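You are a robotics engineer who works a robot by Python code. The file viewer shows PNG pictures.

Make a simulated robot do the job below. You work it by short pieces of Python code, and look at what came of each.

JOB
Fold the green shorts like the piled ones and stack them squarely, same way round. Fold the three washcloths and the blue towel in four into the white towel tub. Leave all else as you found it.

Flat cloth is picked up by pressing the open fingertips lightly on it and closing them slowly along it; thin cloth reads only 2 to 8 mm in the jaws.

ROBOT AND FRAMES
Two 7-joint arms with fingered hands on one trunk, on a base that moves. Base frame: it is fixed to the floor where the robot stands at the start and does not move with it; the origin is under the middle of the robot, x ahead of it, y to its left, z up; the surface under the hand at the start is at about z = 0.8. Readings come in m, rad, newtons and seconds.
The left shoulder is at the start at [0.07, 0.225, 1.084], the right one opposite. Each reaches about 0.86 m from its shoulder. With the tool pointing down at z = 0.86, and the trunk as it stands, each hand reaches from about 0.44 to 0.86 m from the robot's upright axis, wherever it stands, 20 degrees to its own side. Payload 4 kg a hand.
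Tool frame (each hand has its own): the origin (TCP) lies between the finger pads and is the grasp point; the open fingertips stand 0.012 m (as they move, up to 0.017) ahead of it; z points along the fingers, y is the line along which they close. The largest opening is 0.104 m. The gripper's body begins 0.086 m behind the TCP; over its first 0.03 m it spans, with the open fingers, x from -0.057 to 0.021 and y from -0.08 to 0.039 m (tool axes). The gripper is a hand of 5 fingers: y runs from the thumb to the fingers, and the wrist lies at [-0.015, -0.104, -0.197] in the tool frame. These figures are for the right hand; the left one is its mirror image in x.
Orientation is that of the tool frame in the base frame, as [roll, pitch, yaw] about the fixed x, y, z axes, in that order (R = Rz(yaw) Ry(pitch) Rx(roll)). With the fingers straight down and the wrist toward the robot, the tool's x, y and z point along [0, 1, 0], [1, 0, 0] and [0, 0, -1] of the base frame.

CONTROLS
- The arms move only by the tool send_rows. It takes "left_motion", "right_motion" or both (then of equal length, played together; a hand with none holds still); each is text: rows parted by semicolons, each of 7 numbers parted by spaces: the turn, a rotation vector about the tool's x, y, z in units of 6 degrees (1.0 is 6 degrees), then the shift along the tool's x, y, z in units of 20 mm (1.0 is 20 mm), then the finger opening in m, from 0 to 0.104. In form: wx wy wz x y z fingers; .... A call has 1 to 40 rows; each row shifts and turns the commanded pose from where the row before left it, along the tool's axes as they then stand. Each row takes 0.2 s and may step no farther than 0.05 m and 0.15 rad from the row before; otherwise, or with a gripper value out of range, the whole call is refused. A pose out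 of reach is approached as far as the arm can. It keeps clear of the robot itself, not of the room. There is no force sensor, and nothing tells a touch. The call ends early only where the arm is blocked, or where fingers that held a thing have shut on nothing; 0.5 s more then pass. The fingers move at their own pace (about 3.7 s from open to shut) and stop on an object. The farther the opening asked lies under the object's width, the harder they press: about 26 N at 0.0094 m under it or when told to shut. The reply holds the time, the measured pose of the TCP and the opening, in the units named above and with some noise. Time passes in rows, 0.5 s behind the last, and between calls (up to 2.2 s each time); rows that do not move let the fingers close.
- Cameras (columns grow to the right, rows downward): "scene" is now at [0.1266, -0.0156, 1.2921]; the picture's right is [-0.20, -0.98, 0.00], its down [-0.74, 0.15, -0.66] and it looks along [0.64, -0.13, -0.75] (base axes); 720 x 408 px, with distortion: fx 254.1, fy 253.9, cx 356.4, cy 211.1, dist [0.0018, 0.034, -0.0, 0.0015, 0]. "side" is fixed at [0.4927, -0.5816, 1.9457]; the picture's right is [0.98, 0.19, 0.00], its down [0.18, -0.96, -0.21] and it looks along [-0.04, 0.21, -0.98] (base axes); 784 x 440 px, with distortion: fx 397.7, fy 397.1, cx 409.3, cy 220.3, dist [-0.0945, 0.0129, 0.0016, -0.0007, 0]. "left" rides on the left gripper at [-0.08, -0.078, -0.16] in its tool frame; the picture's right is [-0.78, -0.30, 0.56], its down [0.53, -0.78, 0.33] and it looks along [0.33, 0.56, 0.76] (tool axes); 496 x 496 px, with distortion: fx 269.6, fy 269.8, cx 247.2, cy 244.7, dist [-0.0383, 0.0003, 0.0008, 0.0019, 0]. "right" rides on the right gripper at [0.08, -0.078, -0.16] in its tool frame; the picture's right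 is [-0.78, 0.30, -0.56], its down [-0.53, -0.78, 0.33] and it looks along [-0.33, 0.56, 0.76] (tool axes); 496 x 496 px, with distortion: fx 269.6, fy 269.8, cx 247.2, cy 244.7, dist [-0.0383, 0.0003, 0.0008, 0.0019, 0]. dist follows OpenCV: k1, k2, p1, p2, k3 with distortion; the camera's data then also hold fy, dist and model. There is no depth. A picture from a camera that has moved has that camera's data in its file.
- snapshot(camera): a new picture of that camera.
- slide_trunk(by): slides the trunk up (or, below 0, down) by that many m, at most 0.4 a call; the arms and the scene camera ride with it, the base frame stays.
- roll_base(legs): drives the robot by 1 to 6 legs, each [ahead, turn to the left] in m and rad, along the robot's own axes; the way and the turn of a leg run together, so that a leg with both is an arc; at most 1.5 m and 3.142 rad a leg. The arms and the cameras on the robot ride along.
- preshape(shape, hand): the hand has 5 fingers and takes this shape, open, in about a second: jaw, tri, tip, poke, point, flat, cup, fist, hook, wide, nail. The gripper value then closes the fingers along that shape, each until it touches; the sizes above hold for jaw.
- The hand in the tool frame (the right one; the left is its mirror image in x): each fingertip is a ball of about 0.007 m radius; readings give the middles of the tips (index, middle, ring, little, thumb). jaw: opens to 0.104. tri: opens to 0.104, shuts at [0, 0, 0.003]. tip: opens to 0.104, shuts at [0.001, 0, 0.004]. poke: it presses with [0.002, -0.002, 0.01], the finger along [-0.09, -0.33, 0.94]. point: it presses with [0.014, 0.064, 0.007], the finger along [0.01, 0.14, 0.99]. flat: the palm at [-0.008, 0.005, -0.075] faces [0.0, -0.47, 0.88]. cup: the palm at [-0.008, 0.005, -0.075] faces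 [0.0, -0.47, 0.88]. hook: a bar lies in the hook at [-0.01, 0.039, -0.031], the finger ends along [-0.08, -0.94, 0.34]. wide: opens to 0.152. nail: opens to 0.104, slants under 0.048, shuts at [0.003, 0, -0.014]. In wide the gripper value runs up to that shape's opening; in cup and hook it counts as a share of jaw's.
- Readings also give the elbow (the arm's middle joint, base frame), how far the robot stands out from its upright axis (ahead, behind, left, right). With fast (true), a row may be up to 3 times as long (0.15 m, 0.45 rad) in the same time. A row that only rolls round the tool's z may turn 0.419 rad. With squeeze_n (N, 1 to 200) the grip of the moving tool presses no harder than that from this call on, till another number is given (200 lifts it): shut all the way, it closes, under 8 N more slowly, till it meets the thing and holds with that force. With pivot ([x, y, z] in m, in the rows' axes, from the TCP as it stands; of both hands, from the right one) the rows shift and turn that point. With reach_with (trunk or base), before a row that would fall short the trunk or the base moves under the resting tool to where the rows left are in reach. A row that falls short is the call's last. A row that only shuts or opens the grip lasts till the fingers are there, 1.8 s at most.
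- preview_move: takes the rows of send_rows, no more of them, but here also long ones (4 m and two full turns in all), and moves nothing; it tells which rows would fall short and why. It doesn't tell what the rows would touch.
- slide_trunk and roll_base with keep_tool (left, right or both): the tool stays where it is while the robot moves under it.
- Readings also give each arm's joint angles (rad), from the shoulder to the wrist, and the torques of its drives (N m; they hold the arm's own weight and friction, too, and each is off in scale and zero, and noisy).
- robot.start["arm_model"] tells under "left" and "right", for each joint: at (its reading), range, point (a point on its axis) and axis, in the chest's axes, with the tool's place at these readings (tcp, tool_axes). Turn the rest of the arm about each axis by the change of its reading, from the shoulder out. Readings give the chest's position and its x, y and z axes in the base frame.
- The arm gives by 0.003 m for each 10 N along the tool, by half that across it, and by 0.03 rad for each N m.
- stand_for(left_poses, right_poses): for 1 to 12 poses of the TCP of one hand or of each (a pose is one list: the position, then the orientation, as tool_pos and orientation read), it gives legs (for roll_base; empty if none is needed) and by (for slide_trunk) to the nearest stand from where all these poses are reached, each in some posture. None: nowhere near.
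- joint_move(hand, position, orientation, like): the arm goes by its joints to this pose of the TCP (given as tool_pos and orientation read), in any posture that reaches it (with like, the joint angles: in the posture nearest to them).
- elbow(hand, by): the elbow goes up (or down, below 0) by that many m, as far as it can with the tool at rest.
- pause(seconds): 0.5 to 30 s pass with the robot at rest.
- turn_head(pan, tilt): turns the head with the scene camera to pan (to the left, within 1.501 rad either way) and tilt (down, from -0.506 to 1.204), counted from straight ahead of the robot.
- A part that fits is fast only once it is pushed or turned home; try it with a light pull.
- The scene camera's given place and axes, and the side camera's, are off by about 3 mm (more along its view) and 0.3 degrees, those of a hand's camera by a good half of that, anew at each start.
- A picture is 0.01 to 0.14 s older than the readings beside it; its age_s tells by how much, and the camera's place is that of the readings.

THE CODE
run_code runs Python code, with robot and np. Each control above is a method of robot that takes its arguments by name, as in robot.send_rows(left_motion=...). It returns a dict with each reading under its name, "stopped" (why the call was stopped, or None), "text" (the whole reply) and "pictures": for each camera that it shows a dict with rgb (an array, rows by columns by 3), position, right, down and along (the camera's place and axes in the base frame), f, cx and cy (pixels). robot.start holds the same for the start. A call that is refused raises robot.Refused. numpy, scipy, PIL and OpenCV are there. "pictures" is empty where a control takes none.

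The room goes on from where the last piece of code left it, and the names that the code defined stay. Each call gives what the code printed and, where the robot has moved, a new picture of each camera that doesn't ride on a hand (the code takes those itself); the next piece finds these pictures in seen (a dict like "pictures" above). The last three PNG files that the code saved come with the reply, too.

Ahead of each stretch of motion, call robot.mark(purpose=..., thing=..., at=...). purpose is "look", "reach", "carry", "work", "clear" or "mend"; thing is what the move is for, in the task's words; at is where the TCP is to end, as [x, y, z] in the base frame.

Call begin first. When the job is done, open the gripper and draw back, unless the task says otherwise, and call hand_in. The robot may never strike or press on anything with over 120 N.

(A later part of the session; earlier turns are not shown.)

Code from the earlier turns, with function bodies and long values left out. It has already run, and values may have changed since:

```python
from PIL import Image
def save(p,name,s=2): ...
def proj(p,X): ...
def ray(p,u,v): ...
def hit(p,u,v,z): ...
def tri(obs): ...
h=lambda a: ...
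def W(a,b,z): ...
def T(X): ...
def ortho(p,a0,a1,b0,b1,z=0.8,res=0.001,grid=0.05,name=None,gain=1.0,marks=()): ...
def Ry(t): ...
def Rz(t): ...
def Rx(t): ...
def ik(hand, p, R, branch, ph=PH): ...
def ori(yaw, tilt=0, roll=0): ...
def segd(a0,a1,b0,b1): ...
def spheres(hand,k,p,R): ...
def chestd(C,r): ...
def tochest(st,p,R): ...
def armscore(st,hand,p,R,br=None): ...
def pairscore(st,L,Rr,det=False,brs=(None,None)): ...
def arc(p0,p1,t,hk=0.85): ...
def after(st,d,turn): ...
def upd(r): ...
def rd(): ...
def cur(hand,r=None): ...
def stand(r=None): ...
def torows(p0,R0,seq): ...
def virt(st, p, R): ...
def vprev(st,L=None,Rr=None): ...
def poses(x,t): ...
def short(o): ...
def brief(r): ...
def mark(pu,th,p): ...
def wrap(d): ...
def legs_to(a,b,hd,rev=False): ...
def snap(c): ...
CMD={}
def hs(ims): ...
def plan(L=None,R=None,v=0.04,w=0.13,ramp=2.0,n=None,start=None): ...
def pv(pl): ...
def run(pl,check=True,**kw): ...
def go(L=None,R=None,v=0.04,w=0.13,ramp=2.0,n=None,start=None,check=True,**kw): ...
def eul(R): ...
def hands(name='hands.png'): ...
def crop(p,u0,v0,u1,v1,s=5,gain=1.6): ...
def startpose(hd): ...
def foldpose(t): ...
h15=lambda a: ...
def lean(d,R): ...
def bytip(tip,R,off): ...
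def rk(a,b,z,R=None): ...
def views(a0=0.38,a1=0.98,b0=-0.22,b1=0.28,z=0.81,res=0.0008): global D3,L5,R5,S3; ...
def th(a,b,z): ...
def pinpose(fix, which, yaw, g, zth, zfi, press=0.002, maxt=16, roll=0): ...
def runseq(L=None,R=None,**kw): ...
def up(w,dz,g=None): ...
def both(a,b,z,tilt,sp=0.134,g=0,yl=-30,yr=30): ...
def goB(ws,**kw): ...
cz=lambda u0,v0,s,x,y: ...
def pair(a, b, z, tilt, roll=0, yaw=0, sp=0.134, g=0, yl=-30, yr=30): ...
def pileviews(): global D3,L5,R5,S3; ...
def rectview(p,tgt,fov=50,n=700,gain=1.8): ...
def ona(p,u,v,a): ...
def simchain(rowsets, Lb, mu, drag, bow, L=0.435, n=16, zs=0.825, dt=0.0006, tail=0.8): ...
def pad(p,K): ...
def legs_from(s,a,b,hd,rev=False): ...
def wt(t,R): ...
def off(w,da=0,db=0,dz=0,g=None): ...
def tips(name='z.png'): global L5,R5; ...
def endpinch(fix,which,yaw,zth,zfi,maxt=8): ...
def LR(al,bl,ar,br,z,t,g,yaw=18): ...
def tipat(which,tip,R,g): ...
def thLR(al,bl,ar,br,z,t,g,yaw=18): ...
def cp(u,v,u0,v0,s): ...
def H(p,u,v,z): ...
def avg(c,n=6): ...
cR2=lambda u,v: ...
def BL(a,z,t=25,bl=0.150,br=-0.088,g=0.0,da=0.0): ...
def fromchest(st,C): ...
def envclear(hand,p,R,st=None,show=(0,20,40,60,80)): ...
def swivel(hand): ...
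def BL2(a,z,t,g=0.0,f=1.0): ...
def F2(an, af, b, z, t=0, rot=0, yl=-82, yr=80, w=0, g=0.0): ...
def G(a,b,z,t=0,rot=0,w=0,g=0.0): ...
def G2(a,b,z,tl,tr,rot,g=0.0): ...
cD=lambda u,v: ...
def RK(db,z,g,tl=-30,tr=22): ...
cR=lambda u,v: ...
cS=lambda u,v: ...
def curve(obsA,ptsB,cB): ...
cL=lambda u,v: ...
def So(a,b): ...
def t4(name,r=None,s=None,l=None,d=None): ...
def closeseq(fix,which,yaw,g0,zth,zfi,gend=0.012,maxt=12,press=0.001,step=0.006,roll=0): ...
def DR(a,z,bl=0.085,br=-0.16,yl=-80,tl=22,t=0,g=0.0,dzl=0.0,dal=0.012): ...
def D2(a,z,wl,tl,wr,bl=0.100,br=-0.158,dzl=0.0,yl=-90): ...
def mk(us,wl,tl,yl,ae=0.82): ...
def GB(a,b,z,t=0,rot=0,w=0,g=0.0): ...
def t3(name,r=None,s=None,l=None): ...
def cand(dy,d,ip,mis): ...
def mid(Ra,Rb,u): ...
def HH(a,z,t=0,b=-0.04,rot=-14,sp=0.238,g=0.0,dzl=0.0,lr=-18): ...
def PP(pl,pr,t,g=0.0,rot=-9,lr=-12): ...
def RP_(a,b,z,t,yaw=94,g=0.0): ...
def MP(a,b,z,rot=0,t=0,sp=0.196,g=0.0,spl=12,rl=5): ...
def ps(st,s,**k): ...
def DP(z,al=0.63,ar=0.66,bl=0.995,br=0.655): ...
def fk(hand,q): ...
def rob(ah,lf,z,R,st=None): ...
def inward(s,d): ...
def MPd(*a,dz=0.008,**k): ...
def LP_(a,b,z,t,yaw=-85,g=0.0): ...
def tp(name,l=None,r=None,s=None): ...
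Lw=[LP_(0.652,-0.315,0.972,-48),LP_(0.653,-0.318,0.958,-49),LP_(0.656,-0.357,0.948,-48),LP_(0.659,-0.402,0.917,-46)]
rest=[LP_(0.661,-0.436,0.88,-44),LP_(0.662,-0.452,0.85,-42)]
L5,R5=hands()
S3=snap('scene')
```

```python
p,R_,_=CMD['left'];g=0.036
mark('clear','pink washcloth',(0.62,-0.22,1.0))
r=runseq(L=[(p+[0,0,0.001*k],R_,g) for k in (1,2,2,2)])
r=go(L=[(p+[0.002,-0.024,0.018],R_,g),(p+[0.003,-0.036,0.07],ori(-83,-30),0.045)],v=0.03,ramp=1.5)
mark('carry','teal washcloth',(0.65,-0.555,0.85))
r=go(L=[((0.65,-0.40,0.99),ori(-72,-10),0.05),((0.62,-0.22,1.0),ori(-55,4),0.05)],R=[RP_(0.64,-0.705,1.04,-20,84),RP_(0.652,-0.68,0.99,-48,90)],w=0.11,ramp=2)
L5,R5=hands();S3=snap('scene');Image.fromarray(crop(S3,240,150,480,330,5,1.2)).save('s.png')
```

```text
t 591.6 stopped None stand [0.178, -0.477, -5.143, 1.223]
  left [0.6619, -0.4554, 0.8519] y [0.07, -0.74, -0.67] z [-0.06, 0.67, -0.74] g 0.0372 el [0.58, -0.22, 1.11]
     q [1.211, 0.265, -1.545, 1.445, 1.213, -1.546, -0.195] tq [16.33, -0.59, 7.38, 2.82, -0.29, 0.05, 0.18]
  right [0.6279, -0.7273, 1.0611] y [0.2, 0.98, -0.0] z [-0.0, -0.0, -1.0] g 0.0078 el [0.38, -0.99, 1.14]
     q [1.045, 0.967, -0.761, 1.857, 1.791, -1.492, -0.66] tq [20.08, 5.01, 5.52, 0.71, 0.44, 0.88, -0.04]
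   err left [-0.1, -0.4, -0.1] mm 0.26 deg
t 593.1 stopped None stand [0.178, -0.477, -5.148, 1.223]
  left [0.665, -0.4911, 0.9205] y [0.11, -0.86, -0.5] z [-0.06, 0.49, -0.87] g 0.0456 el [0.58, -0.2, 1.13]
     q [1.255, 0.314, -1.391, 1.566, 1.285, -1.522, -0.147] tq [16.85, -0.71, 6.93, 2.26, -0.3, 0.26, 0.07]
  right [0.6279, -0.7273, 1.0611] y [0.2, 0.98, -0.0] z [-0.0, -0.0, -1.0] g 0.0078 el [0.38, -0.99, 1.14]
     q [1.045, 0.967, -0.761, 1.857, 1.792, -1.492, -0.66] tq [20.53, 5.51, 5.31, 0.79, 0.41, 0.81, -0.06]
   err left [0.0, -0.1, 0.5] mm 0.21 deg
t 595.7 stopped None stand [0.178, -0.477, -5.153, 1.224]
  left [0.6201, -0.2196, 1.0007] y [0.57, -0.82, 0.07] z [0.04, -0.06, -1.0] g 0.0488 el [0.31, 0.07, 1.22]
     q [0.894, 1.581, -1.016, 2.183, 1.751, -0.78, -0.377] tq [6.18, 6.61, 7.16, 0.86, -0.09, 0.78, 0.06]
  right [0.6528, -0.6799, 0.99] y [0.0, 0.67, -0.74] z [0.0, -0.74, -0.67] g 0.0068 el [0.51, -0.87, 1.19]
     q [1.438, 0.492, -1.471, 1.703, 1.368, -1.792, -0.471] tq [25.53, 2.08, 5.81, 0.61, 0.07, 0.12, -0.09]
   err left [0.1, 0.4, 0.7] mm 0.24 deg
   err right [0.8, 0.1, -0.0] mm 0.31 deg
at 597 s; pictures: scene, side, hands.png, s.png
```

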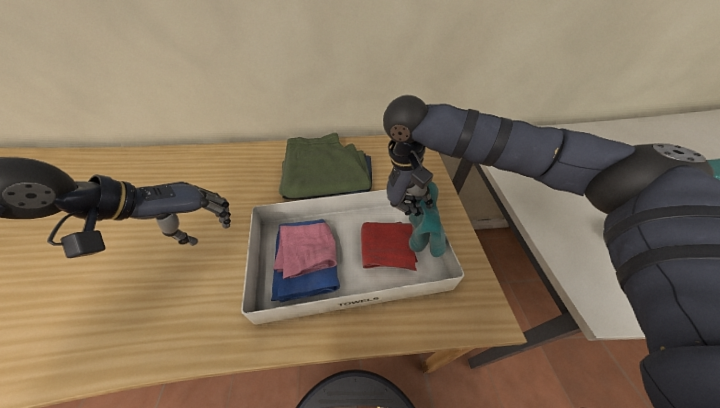

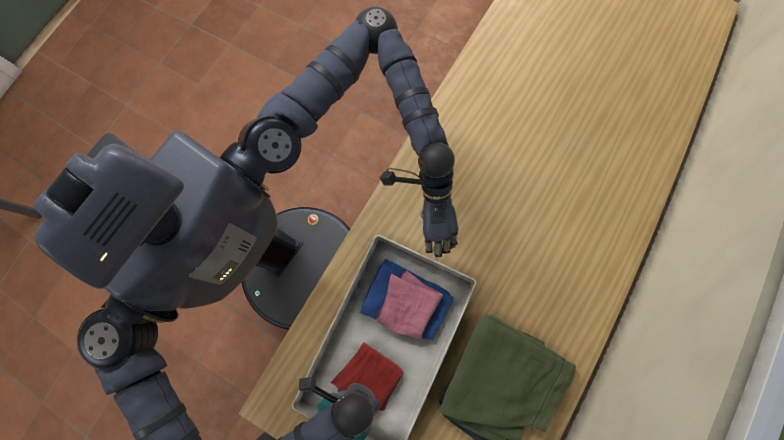

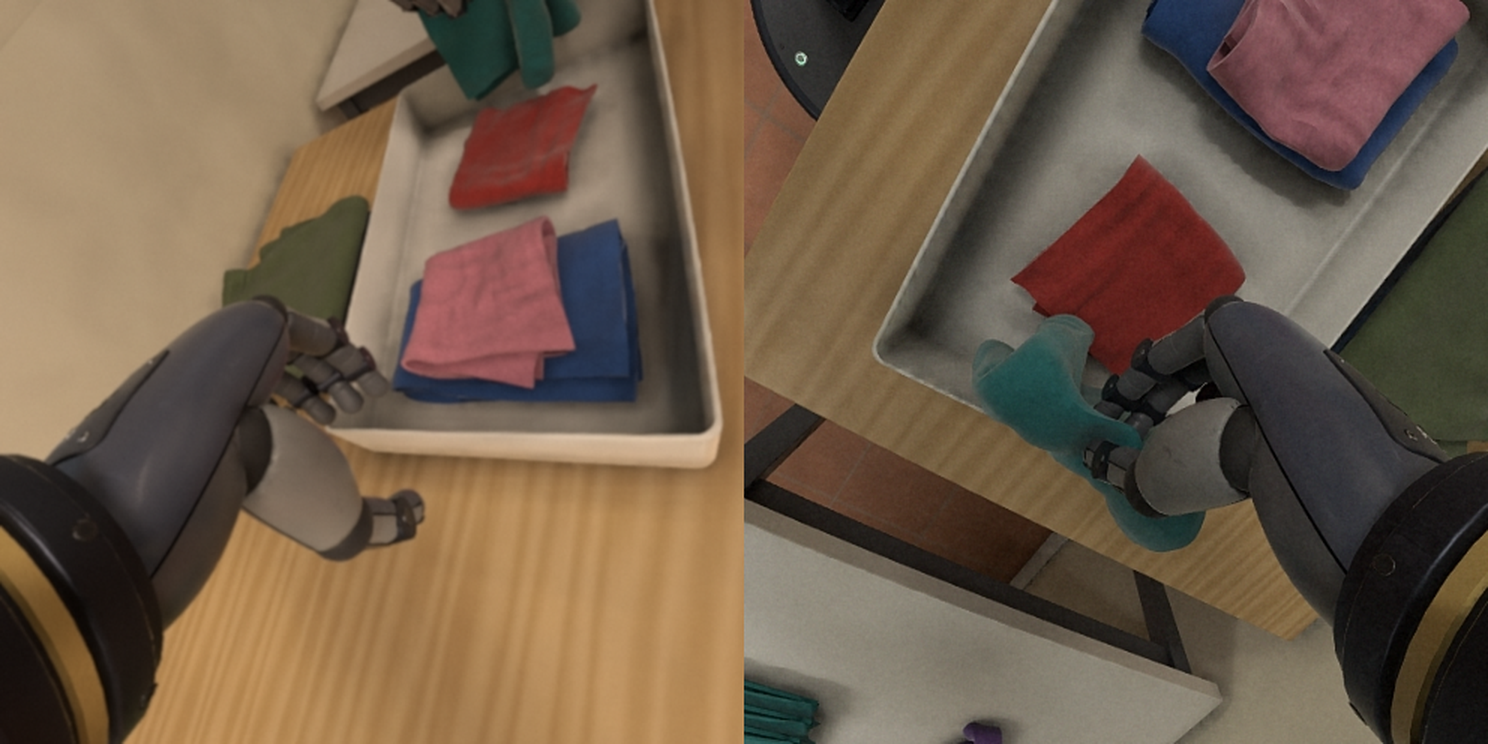

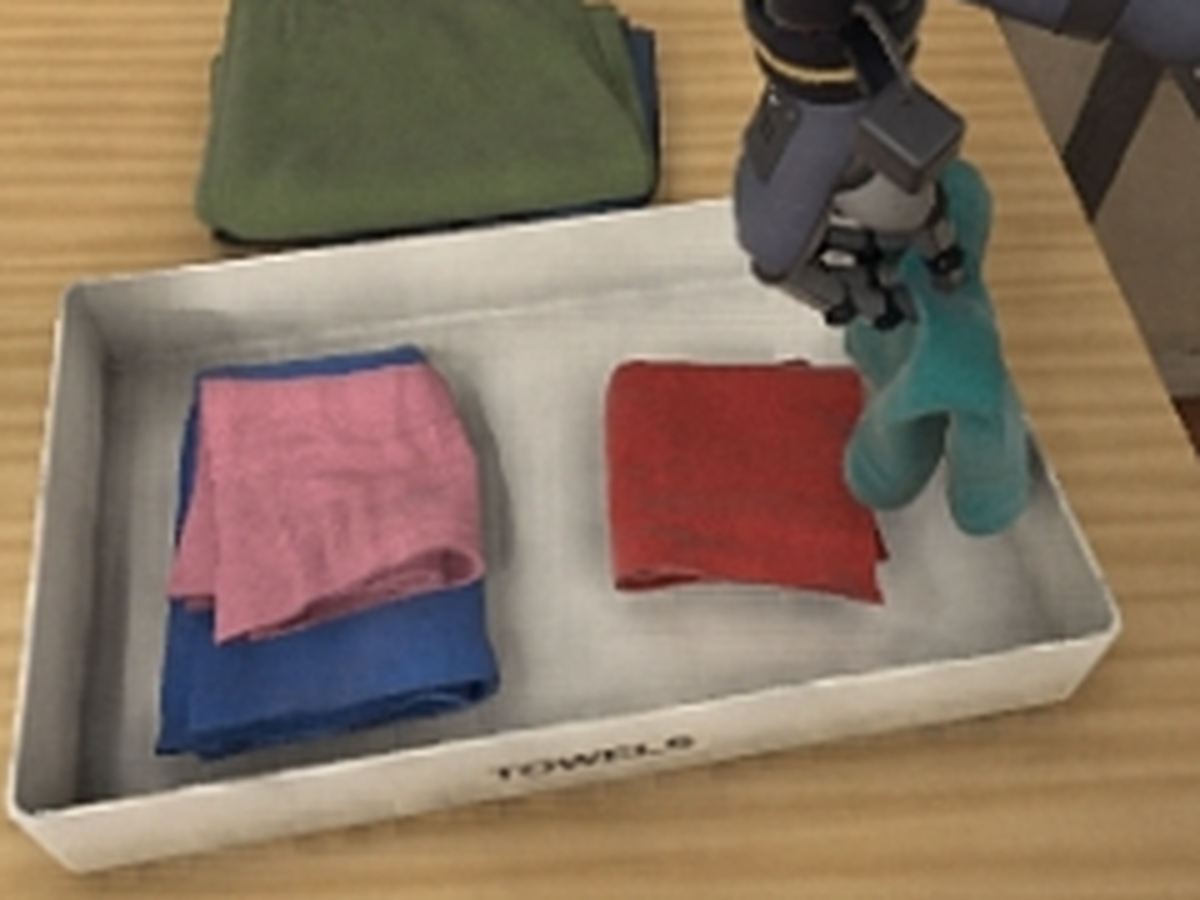

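```python
def tp(name,l=None,r=None,s=None):
    o=[]
    if l:o.append((L5,l[0]/1.5,l[1]/1.5))
    if r:o.append((R5,(r[0]-744)/1.5,r[1]/1.5))
    if s:o.append((S3,*cp(*s,240,150,5)))
    X,e=tri(o);print(name,T(X).round(3),e)
tp('lead near',(538,82),(1068,325),(880,490))
tp('trail near',(568,25),(995,350),(988,520))
tp('lead far',(472,97),None,(848,345))
L5,R5=avg('left',3),avg('right',3)
Image.fromarray(hs([crop(L5,260,0,410,110,5.5,1.7),crop(R5,130,180,320,380,3.2,2.0)])).save('z.png')
```

```text
lead near [ 0.63  -0.673  0.846] [array([1.4, 0.9]), array([-2.9, -0.1]), array([-0.7, -1.9])]
trail near [ 0.595 -0.715  0.87 ] [array([1.6, 0.8]), array([-2.4,  0.6]), array([-0.8, -1.6])]
lead far [ 0.705 -0.672  0.865] [array([-0., -0.]), array([0., 0.])]
at 598 s; pictures: z.png
```

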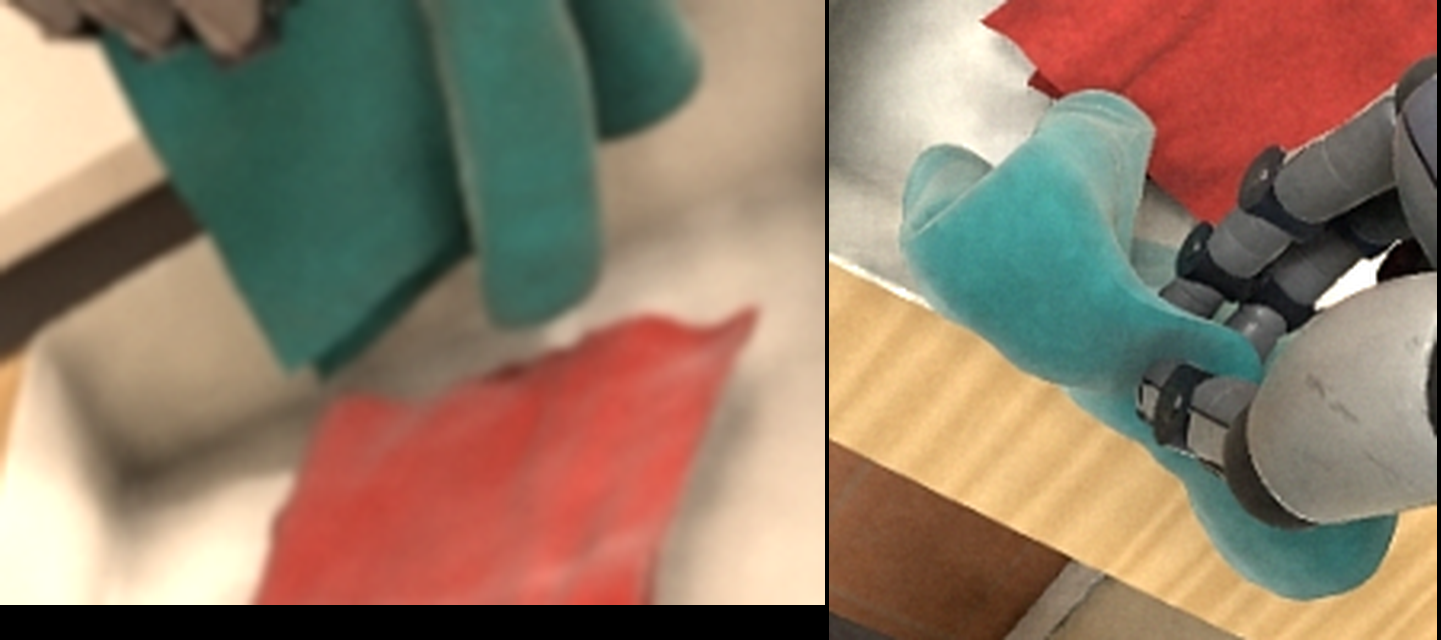

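```python
Rw=[RP_(0.648,-0.675,0.972,-49,88),RP_(0.648,-0.670,0.955,-49,87),RP_(0.651,-0.632,0.945,-48,87),RP_(0.654,-0.588,0.915,-46,86)]
rest=[RP_(0.656,-0.556,0.88,-44,86),RP_(0.657,-0.54,0.852,-42,86)]
print(pv(plan(R=Rw+rest)))
r=go(R=Rw,v=0.018)
L5,R5=hands();S3=snap('scene');Image.fromarray(crop(S3,240,150,480,330,5,1.2)).save('s.png')
```

```text
(8, ['every row is in reach'])
t 600.2 stopped None stand [0.178, -0.477, -5.143, 1.224]
  left [0.6199, -0.2198, 1.0007] y [0.57, -0.82, 0.07] z [0.04, -0.06, -1.0] g 0.0488 el [0.32, 0.07, 1.22]
     q [0.895, 1.58, -1.016, 2.183, 1.747, -0.784, -0.375] tq [6.14, 6.92, 7.39, 1.53, -0.09, 0.85, 0.02]
  right [0.6542, -0.5877, 0.9149] y [0.05, 0.69, -0.72] z [-0.05, -0.72, -0.69] g 0.0068 el [0.53, -0.8, 1.14]
     q [1.307, 0.25, -1.515, 1.51, 1.265, -1.693, -0.333] tq [25.18, 0.14, 4.91, 1.33, -0.07, 0.21, -0.03]
   err right [0.2, 0.3, -0.1] mm 0.22 deg
at 600 s; pictures: scene, side, hands.png, s.png
```

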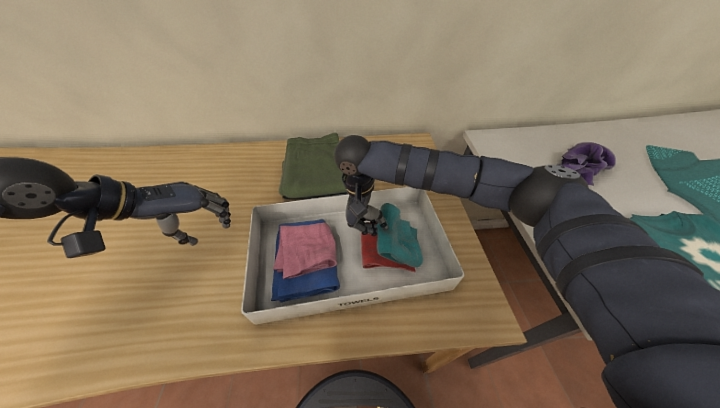

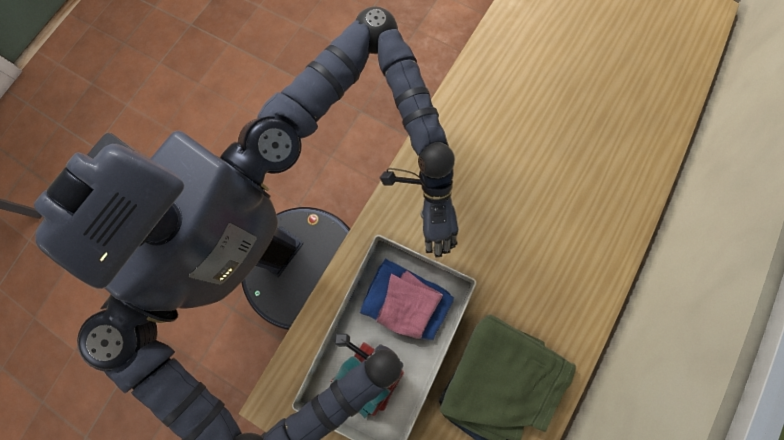

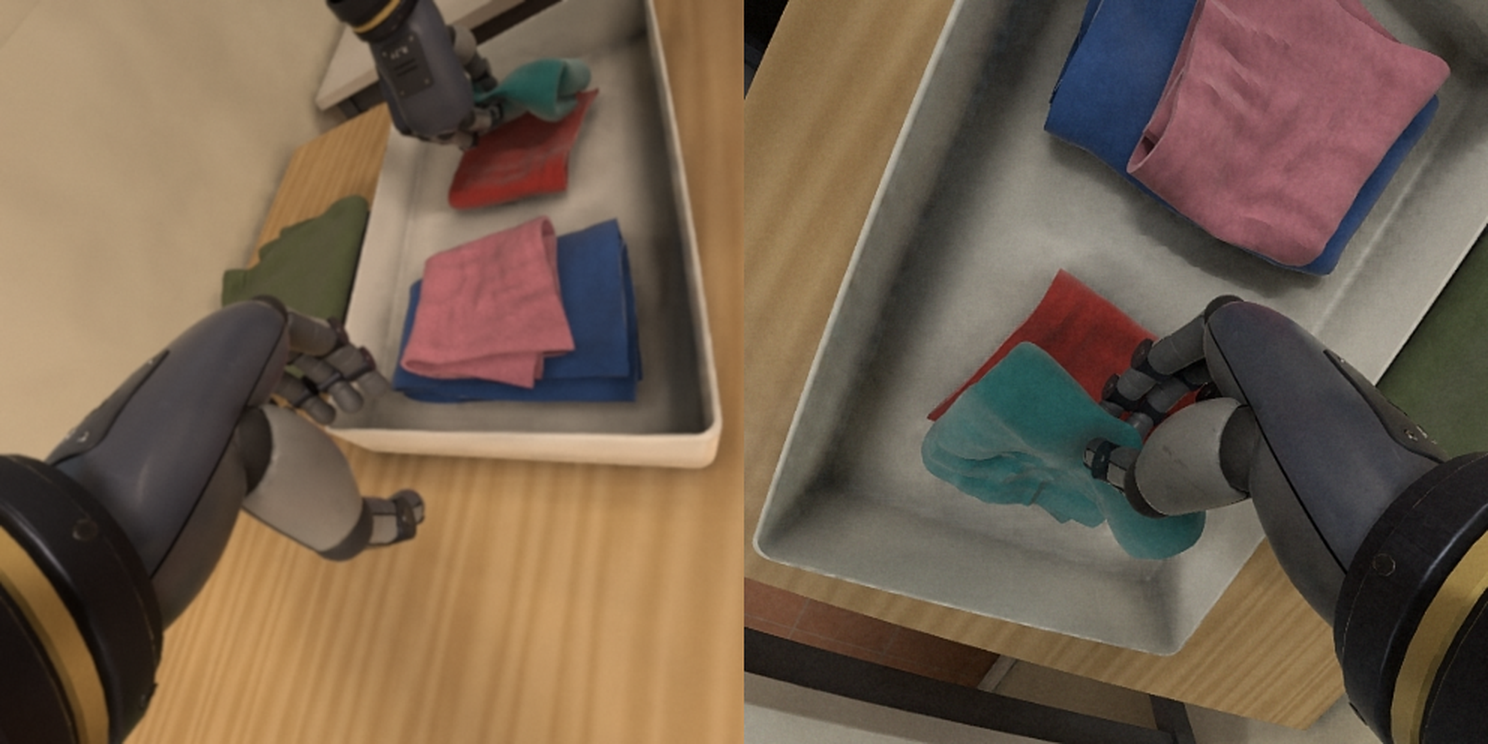

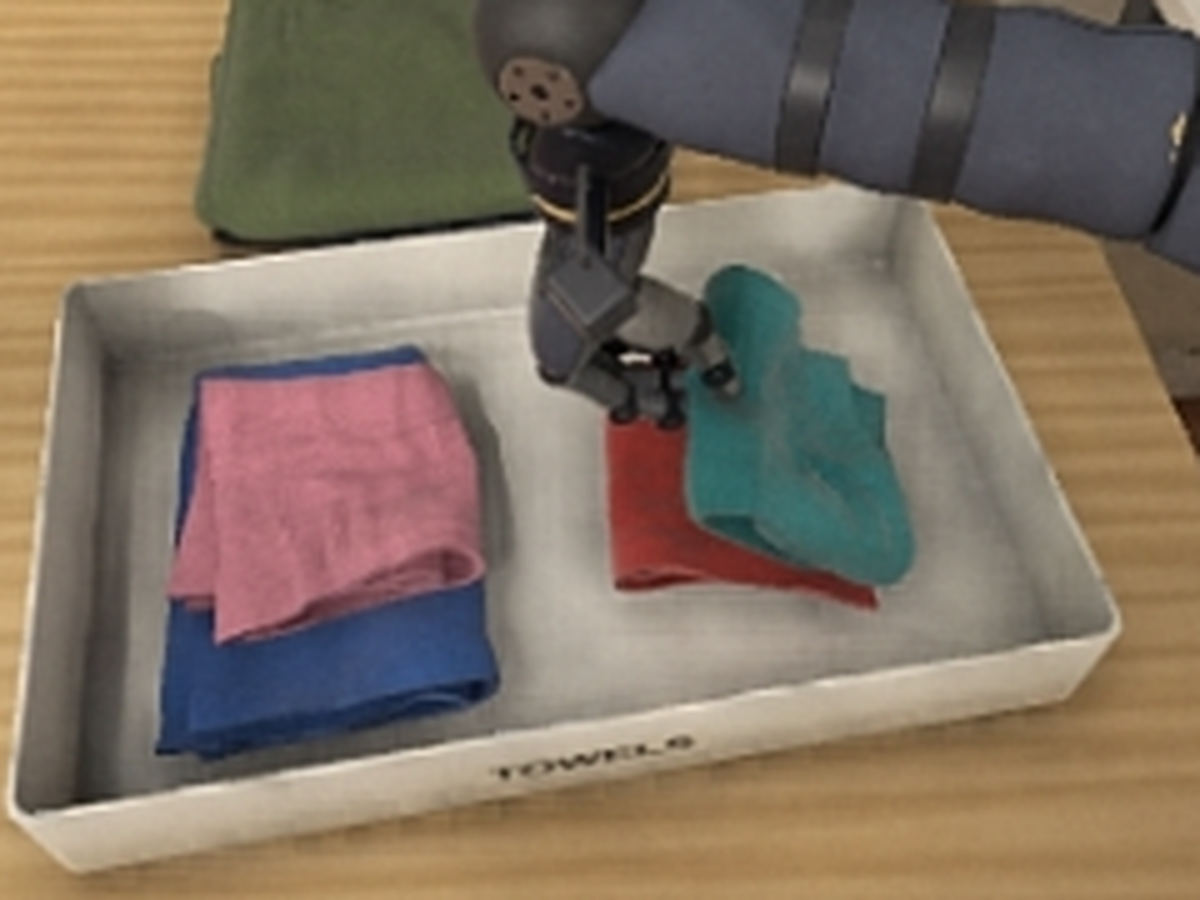

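```python
r=go(R=[RP_(0.656,-0.556,0.882,-44,86),RP_(0.657,-0.54,0.853,-42,86)],v=0.018)
L5,R5=hands();S3=snap('scene');Image.fromarray(crop(S3,240,150,480,330,5,1.2)).save('s.png')
```

```text
t 601.8 stopped None stand [0.178, -0.477, -5.148, 1.223]
  left [0.6199, -0.2198, 1.0006] y [0.57, -0.82, 0.07] z [0.04, -0.06, -1.0] g 0.0488 el [0.32, 0.07, 1.22]
     q [0.895, 1.58, -1.016, 2.183, 1.747, -0.784, -0.375] tq [5.38, 7.12, 7.19, 0.42, -0.16, 0.85, 0.08]
  right [0.6572, -0.5407, 0.8526] y [0.05, 0.74, -0.67] z [-0.05, -0.67, -0.74] g 0.0064 el [0.53, -0.76, 1.11]
     q [1.218, 0.136, -1.564, 1.358, 1.21, -1.545, -0.351] tq [25.54, -0.07, 5.15, 2.19, 0.02, 0.28, -0.05]
   err right [0.2, -0.7, -0.4] mm 0.25 deg
at 602 s; pictures: scene, side, hands.png, s.png
```

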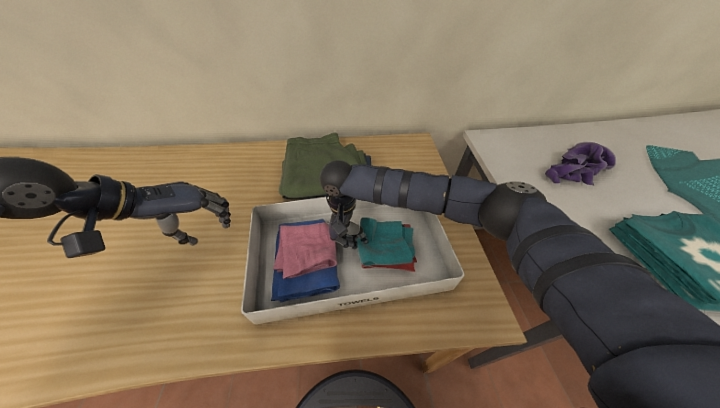

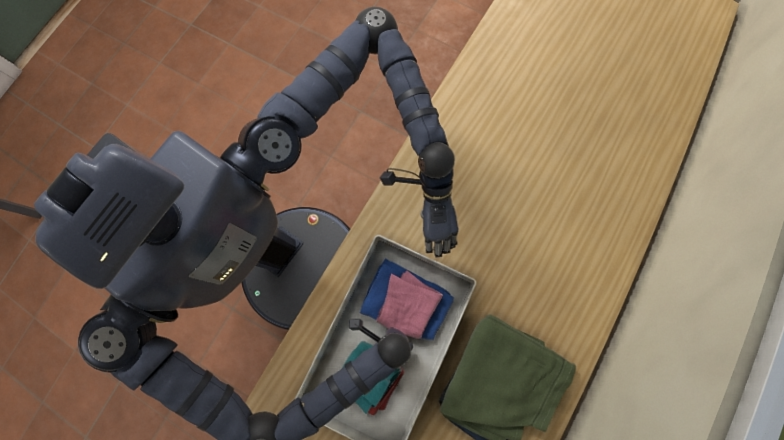

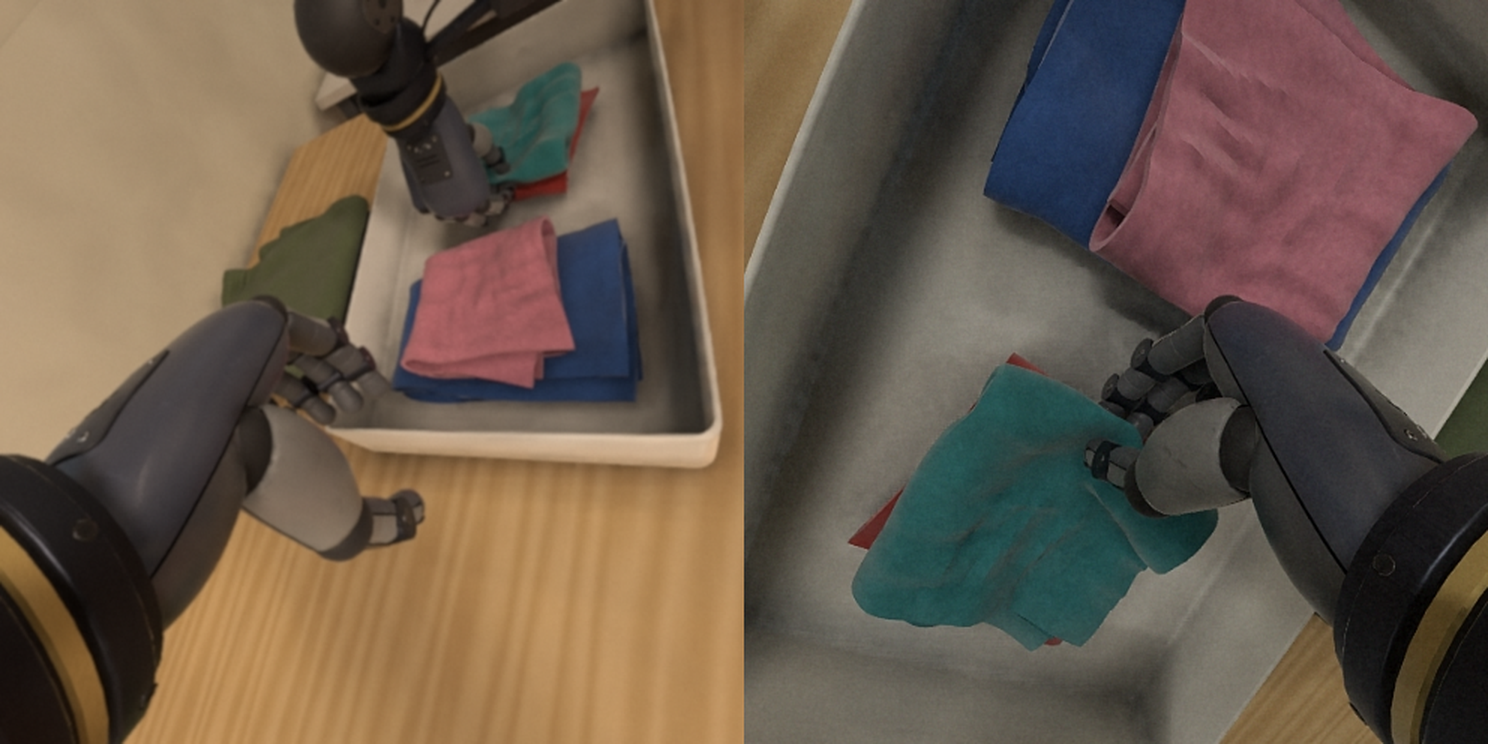

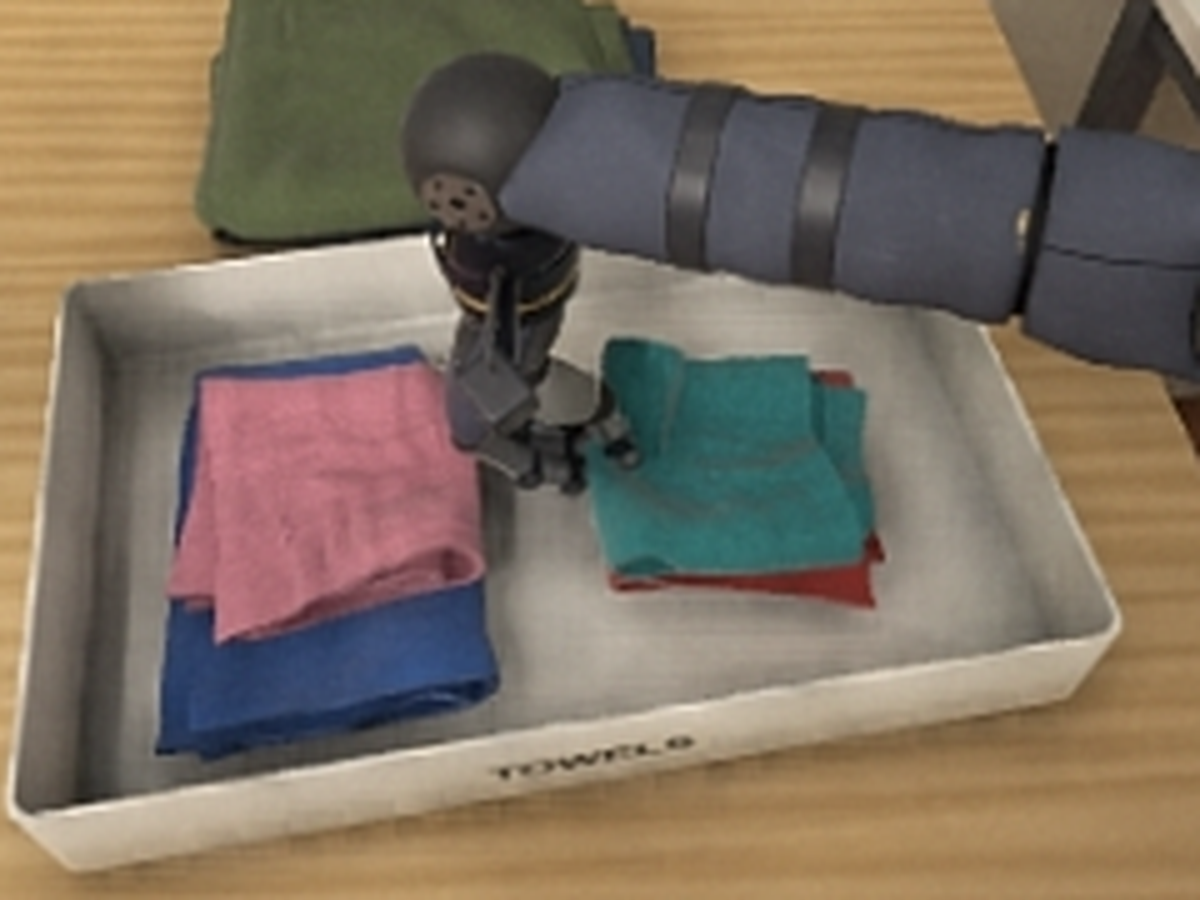

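```python
p,R_,_=CMD['right'];g=0.032
mark('clear','teal washcloth',(0.56,-0.70,1.03))
r=runseq(R=[(p+[0,0,0.0015*k],ori(86,-42+1.5*k),g) for k in (1,2,3,3)])
r=go(R=[(p+[0.001,0.016,0.022],ori(86,-35),g),(p+[0,0.022,0.07],ori(84,-26),0.045),((0.61,-0.58,1.0),ori(68,-8),0.05),((0.575,-0.69,1.02),ori(55,4),0.05)],v=0.032)
L5,R5=avg('left',3),avg('right',3);S3=avg('scene',4);D3=avg('side',4)
Image.fromarray(crop(S3,230,120,480,330,5,1.2)).save('s.png')
Image.fromarray(hs([crop(L5,240,20,470,290,3,1.3),crop(R5,0,60,300,400,2.4,1.7)])).save('z.png')
```

```text
t 603.0 stopped None stand [0.178, -0.477, -5.143, 1.223]
  left [0.6199, -0.2198, 1.0004] y [0.57, -0.82, 0.07] z [0.04, -0.06, -1.0] g 0.0488 el [0.32, 0.07, 1.22]
     q [0.895, 1.58, -1.016, 2.183, 1.747, -0.784, -0.375] tq [5.42, 7.13, 7.68, 1.19, -0.22, 0.86, 0.11]
  right [0.6577, -0.5397, 0.8576] y [0.06, 0.79, -0.61] z [-0.04, -0.61, -0.79] g 0.0316 el [0.53, -0.78, 1.11]
     q [1.211, 0.187, -1.527, 1.414, 1.22, -1.501, -0.358] tq [25.02, -0.2, 5.06, 2.56, 0.12, 0.36, -0.06]
   err right [0.7, 0.3, 0.1] mm 0.15 deg
t 605.9 stopped None stand [0.178, -0.477, -5.14, 1.224]
  left [0.62, -0.2198, 1.0004] y [0.57, -0.82, 0.07] z [0.04, -0.06, -1.0] g 0.0488 el [0.32, 0.07, 1.22]
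     q [0.894, 1.58, -1.018, 2.182, 1.745, -0.782, -0.375] tq [6.18, 7.05, 7.26, 1.49, -0.12, 0.77, 0.12]
  right [0.5747, -0.6895, 1.0204] y [0.58, 0.81, 0.07] z [0.04, 0.06, -1.0] g 0.0484 el [0.31, -1.02, 1.16]
     q [0.965, 1.223, -0.942, 2.279, 1.503, -1.021, -0.073] tq [15.37, 5.49, 4.4, 0.06, 0.01, 1.06, -0.06]
   err right [-0.3, 0.5, 0.4] mm 0.22 deg
at 606 s; pictures: scene, side, s.png, z.png
```

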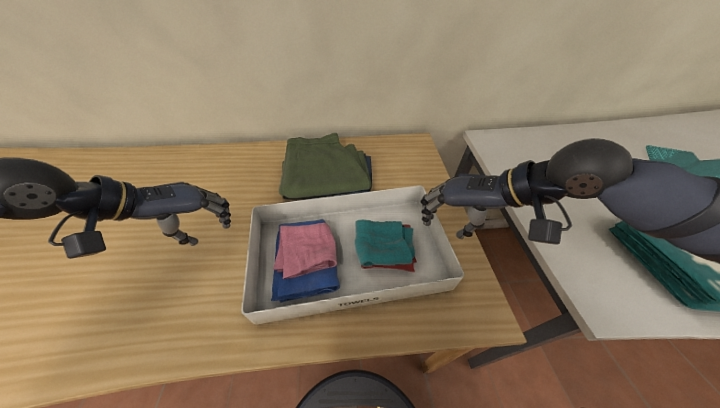

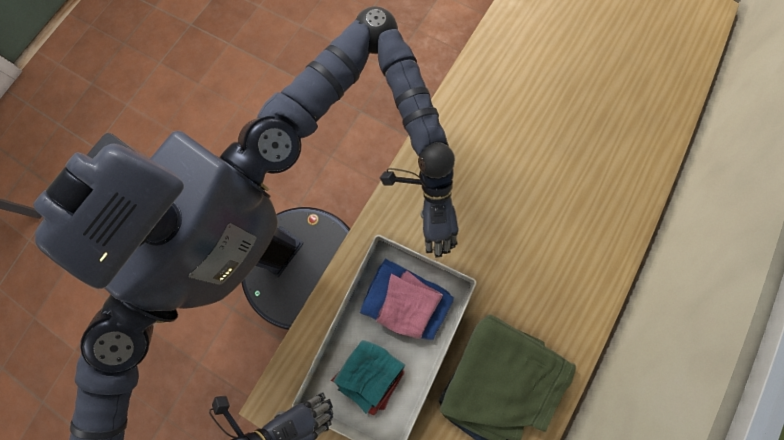

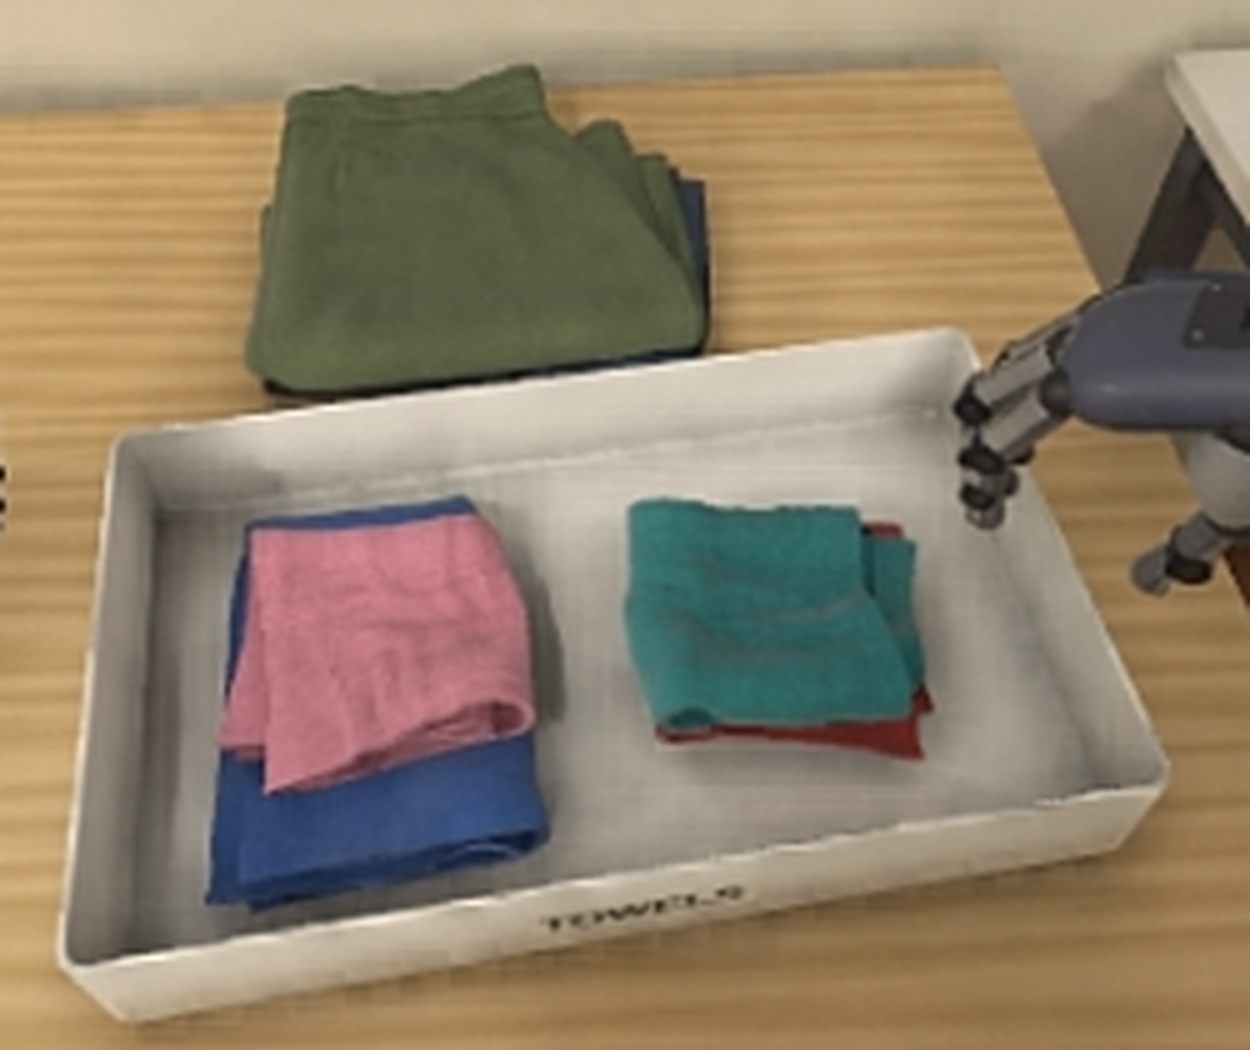

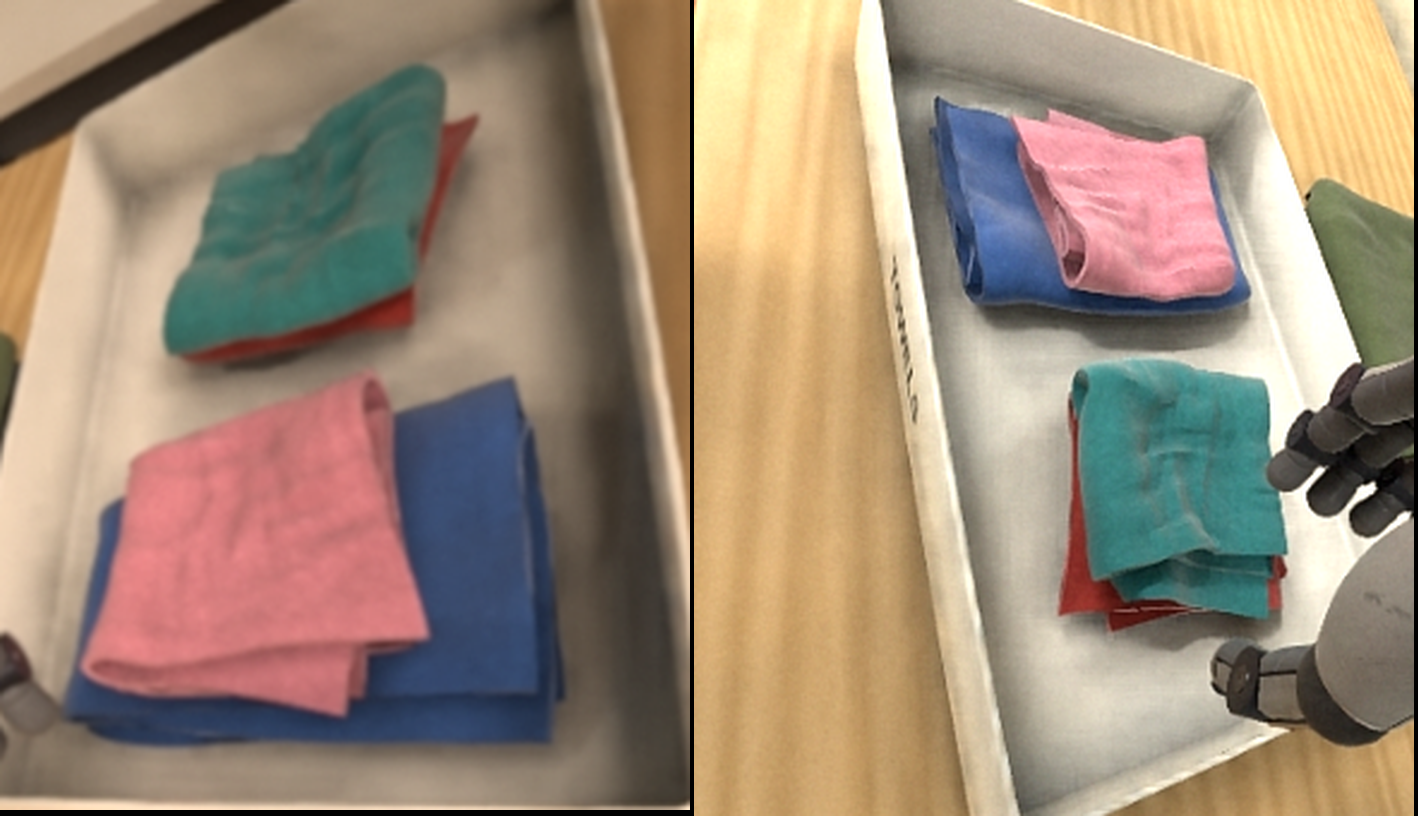

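```python
def tq(name,l=None,r=None,s=None):
    o=[]
    if l:o.append((L5,*cp(*l,240,20,3)))
    if r:o.append((R5,*cp(r[0]-694,r[1],0,60,2.4)))
    if s:o.append((S3,*cp(*s,230,120,5)))
    X,e=tri(o);print(name,T(X).round(3),[np.abs(x).max() for x in e]);return T(X)
tq('teal top corner',(218,170),(1285,553),(858,508))
tq('teal low corner',None,(1267,617),(917,542))
tq('teal near tube end',(425,70),(1095,578),(908,712))
tq('teal near crease',(412,285),(1078,372),(665,718))
tq('teal far crease',(170,345),(1263,380),(632,503))
tq('pink top corner',(428,638),(1012,115),(266,791))
tq('pink inner corner',(347,714),(1050,110),(219,745))
tq('pink far corner',(85,665),(1203,139),(253,530))
tq('pink near crease',(375,375),(1068,285),(533,715))
tq('blue top corner',(538,692),(936,98),(240,885))
tq('blue low corner',(551,741),None,(208,900))
Image.fromarray(hs([crop(R5,130,190,270,340,5,1.8),ortho(D3,0.5,0.8,-0.74,-0.27,z=0.835,res=0.0006,gain=1.4)])).save('z.png')
D0=robot.start['pictures']['side']['rgb'] if 'pictures' in robot.start else robot.start['side']['rgb']
Image.fromarray(np.hstack([D0,D3['rgb']])).save('cmp.png')
Image.fromarray(hs([ortho(robot.start['pictures']['side'],0.76,1.2,-0.7,-0.22,z=0.825,res=0.00065,gain=1.5),ortho(D3,0.76,1.2,-0.7,-0.22,z=0.84,res=0.00065,gain=1.5)])).save('o1.png')
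```

```text
teal top corner [ 0.71  -0.654  0.854] [np.float64(0.5), np.float64(1.0), np.float64(0.9)]
teal low corner [ 0.704 -0.69   0.825] [np.float64(1.9), np.float64(1.0)]
teal near tube end [ 0.586 -0.655  0.858] [np.float64(4.1), np.float64(1.9), np.float64(2.5)]
teal near crease [ 0.597 -0.531  0.841] [np.float64(1.6), np.float64(2.3), np.float64(0.4)]
teal far crease [ 0.727 -0.529  0.848] [np.float64(2.5), np.float64(3.1), np.float64(0.7)]
pink top corner [ 0.575 -0.336  0.844] [np.float64(1.1), np.float64(2.1), np.float64(1.1)]
pink inner corner [ 0.607 -0.308  0.834] [np.float64(1.5), np.float64(2.3), np.float64(1.0)]
pink far corner [ 0.72  -0.32   0.861] [np.float64(0.8), np.float64(1.3), np.float64(1.0)]
pink near crease [ 0.602 -0.468  0.847] [np.float64(2.5), np.float64(1.5), np.float64(1.3)]
blue top corner [ 0.536 -0.321  0.826] [np.float64(2.6), np.float64(0.6), np.float64(0.8)]
blue low corner [ 0.533 -0.305  0.818] [np.float64(1.6), np.float64(0.7)]
at 606 s; pictures: z.png, cmp.png, o1.png
```

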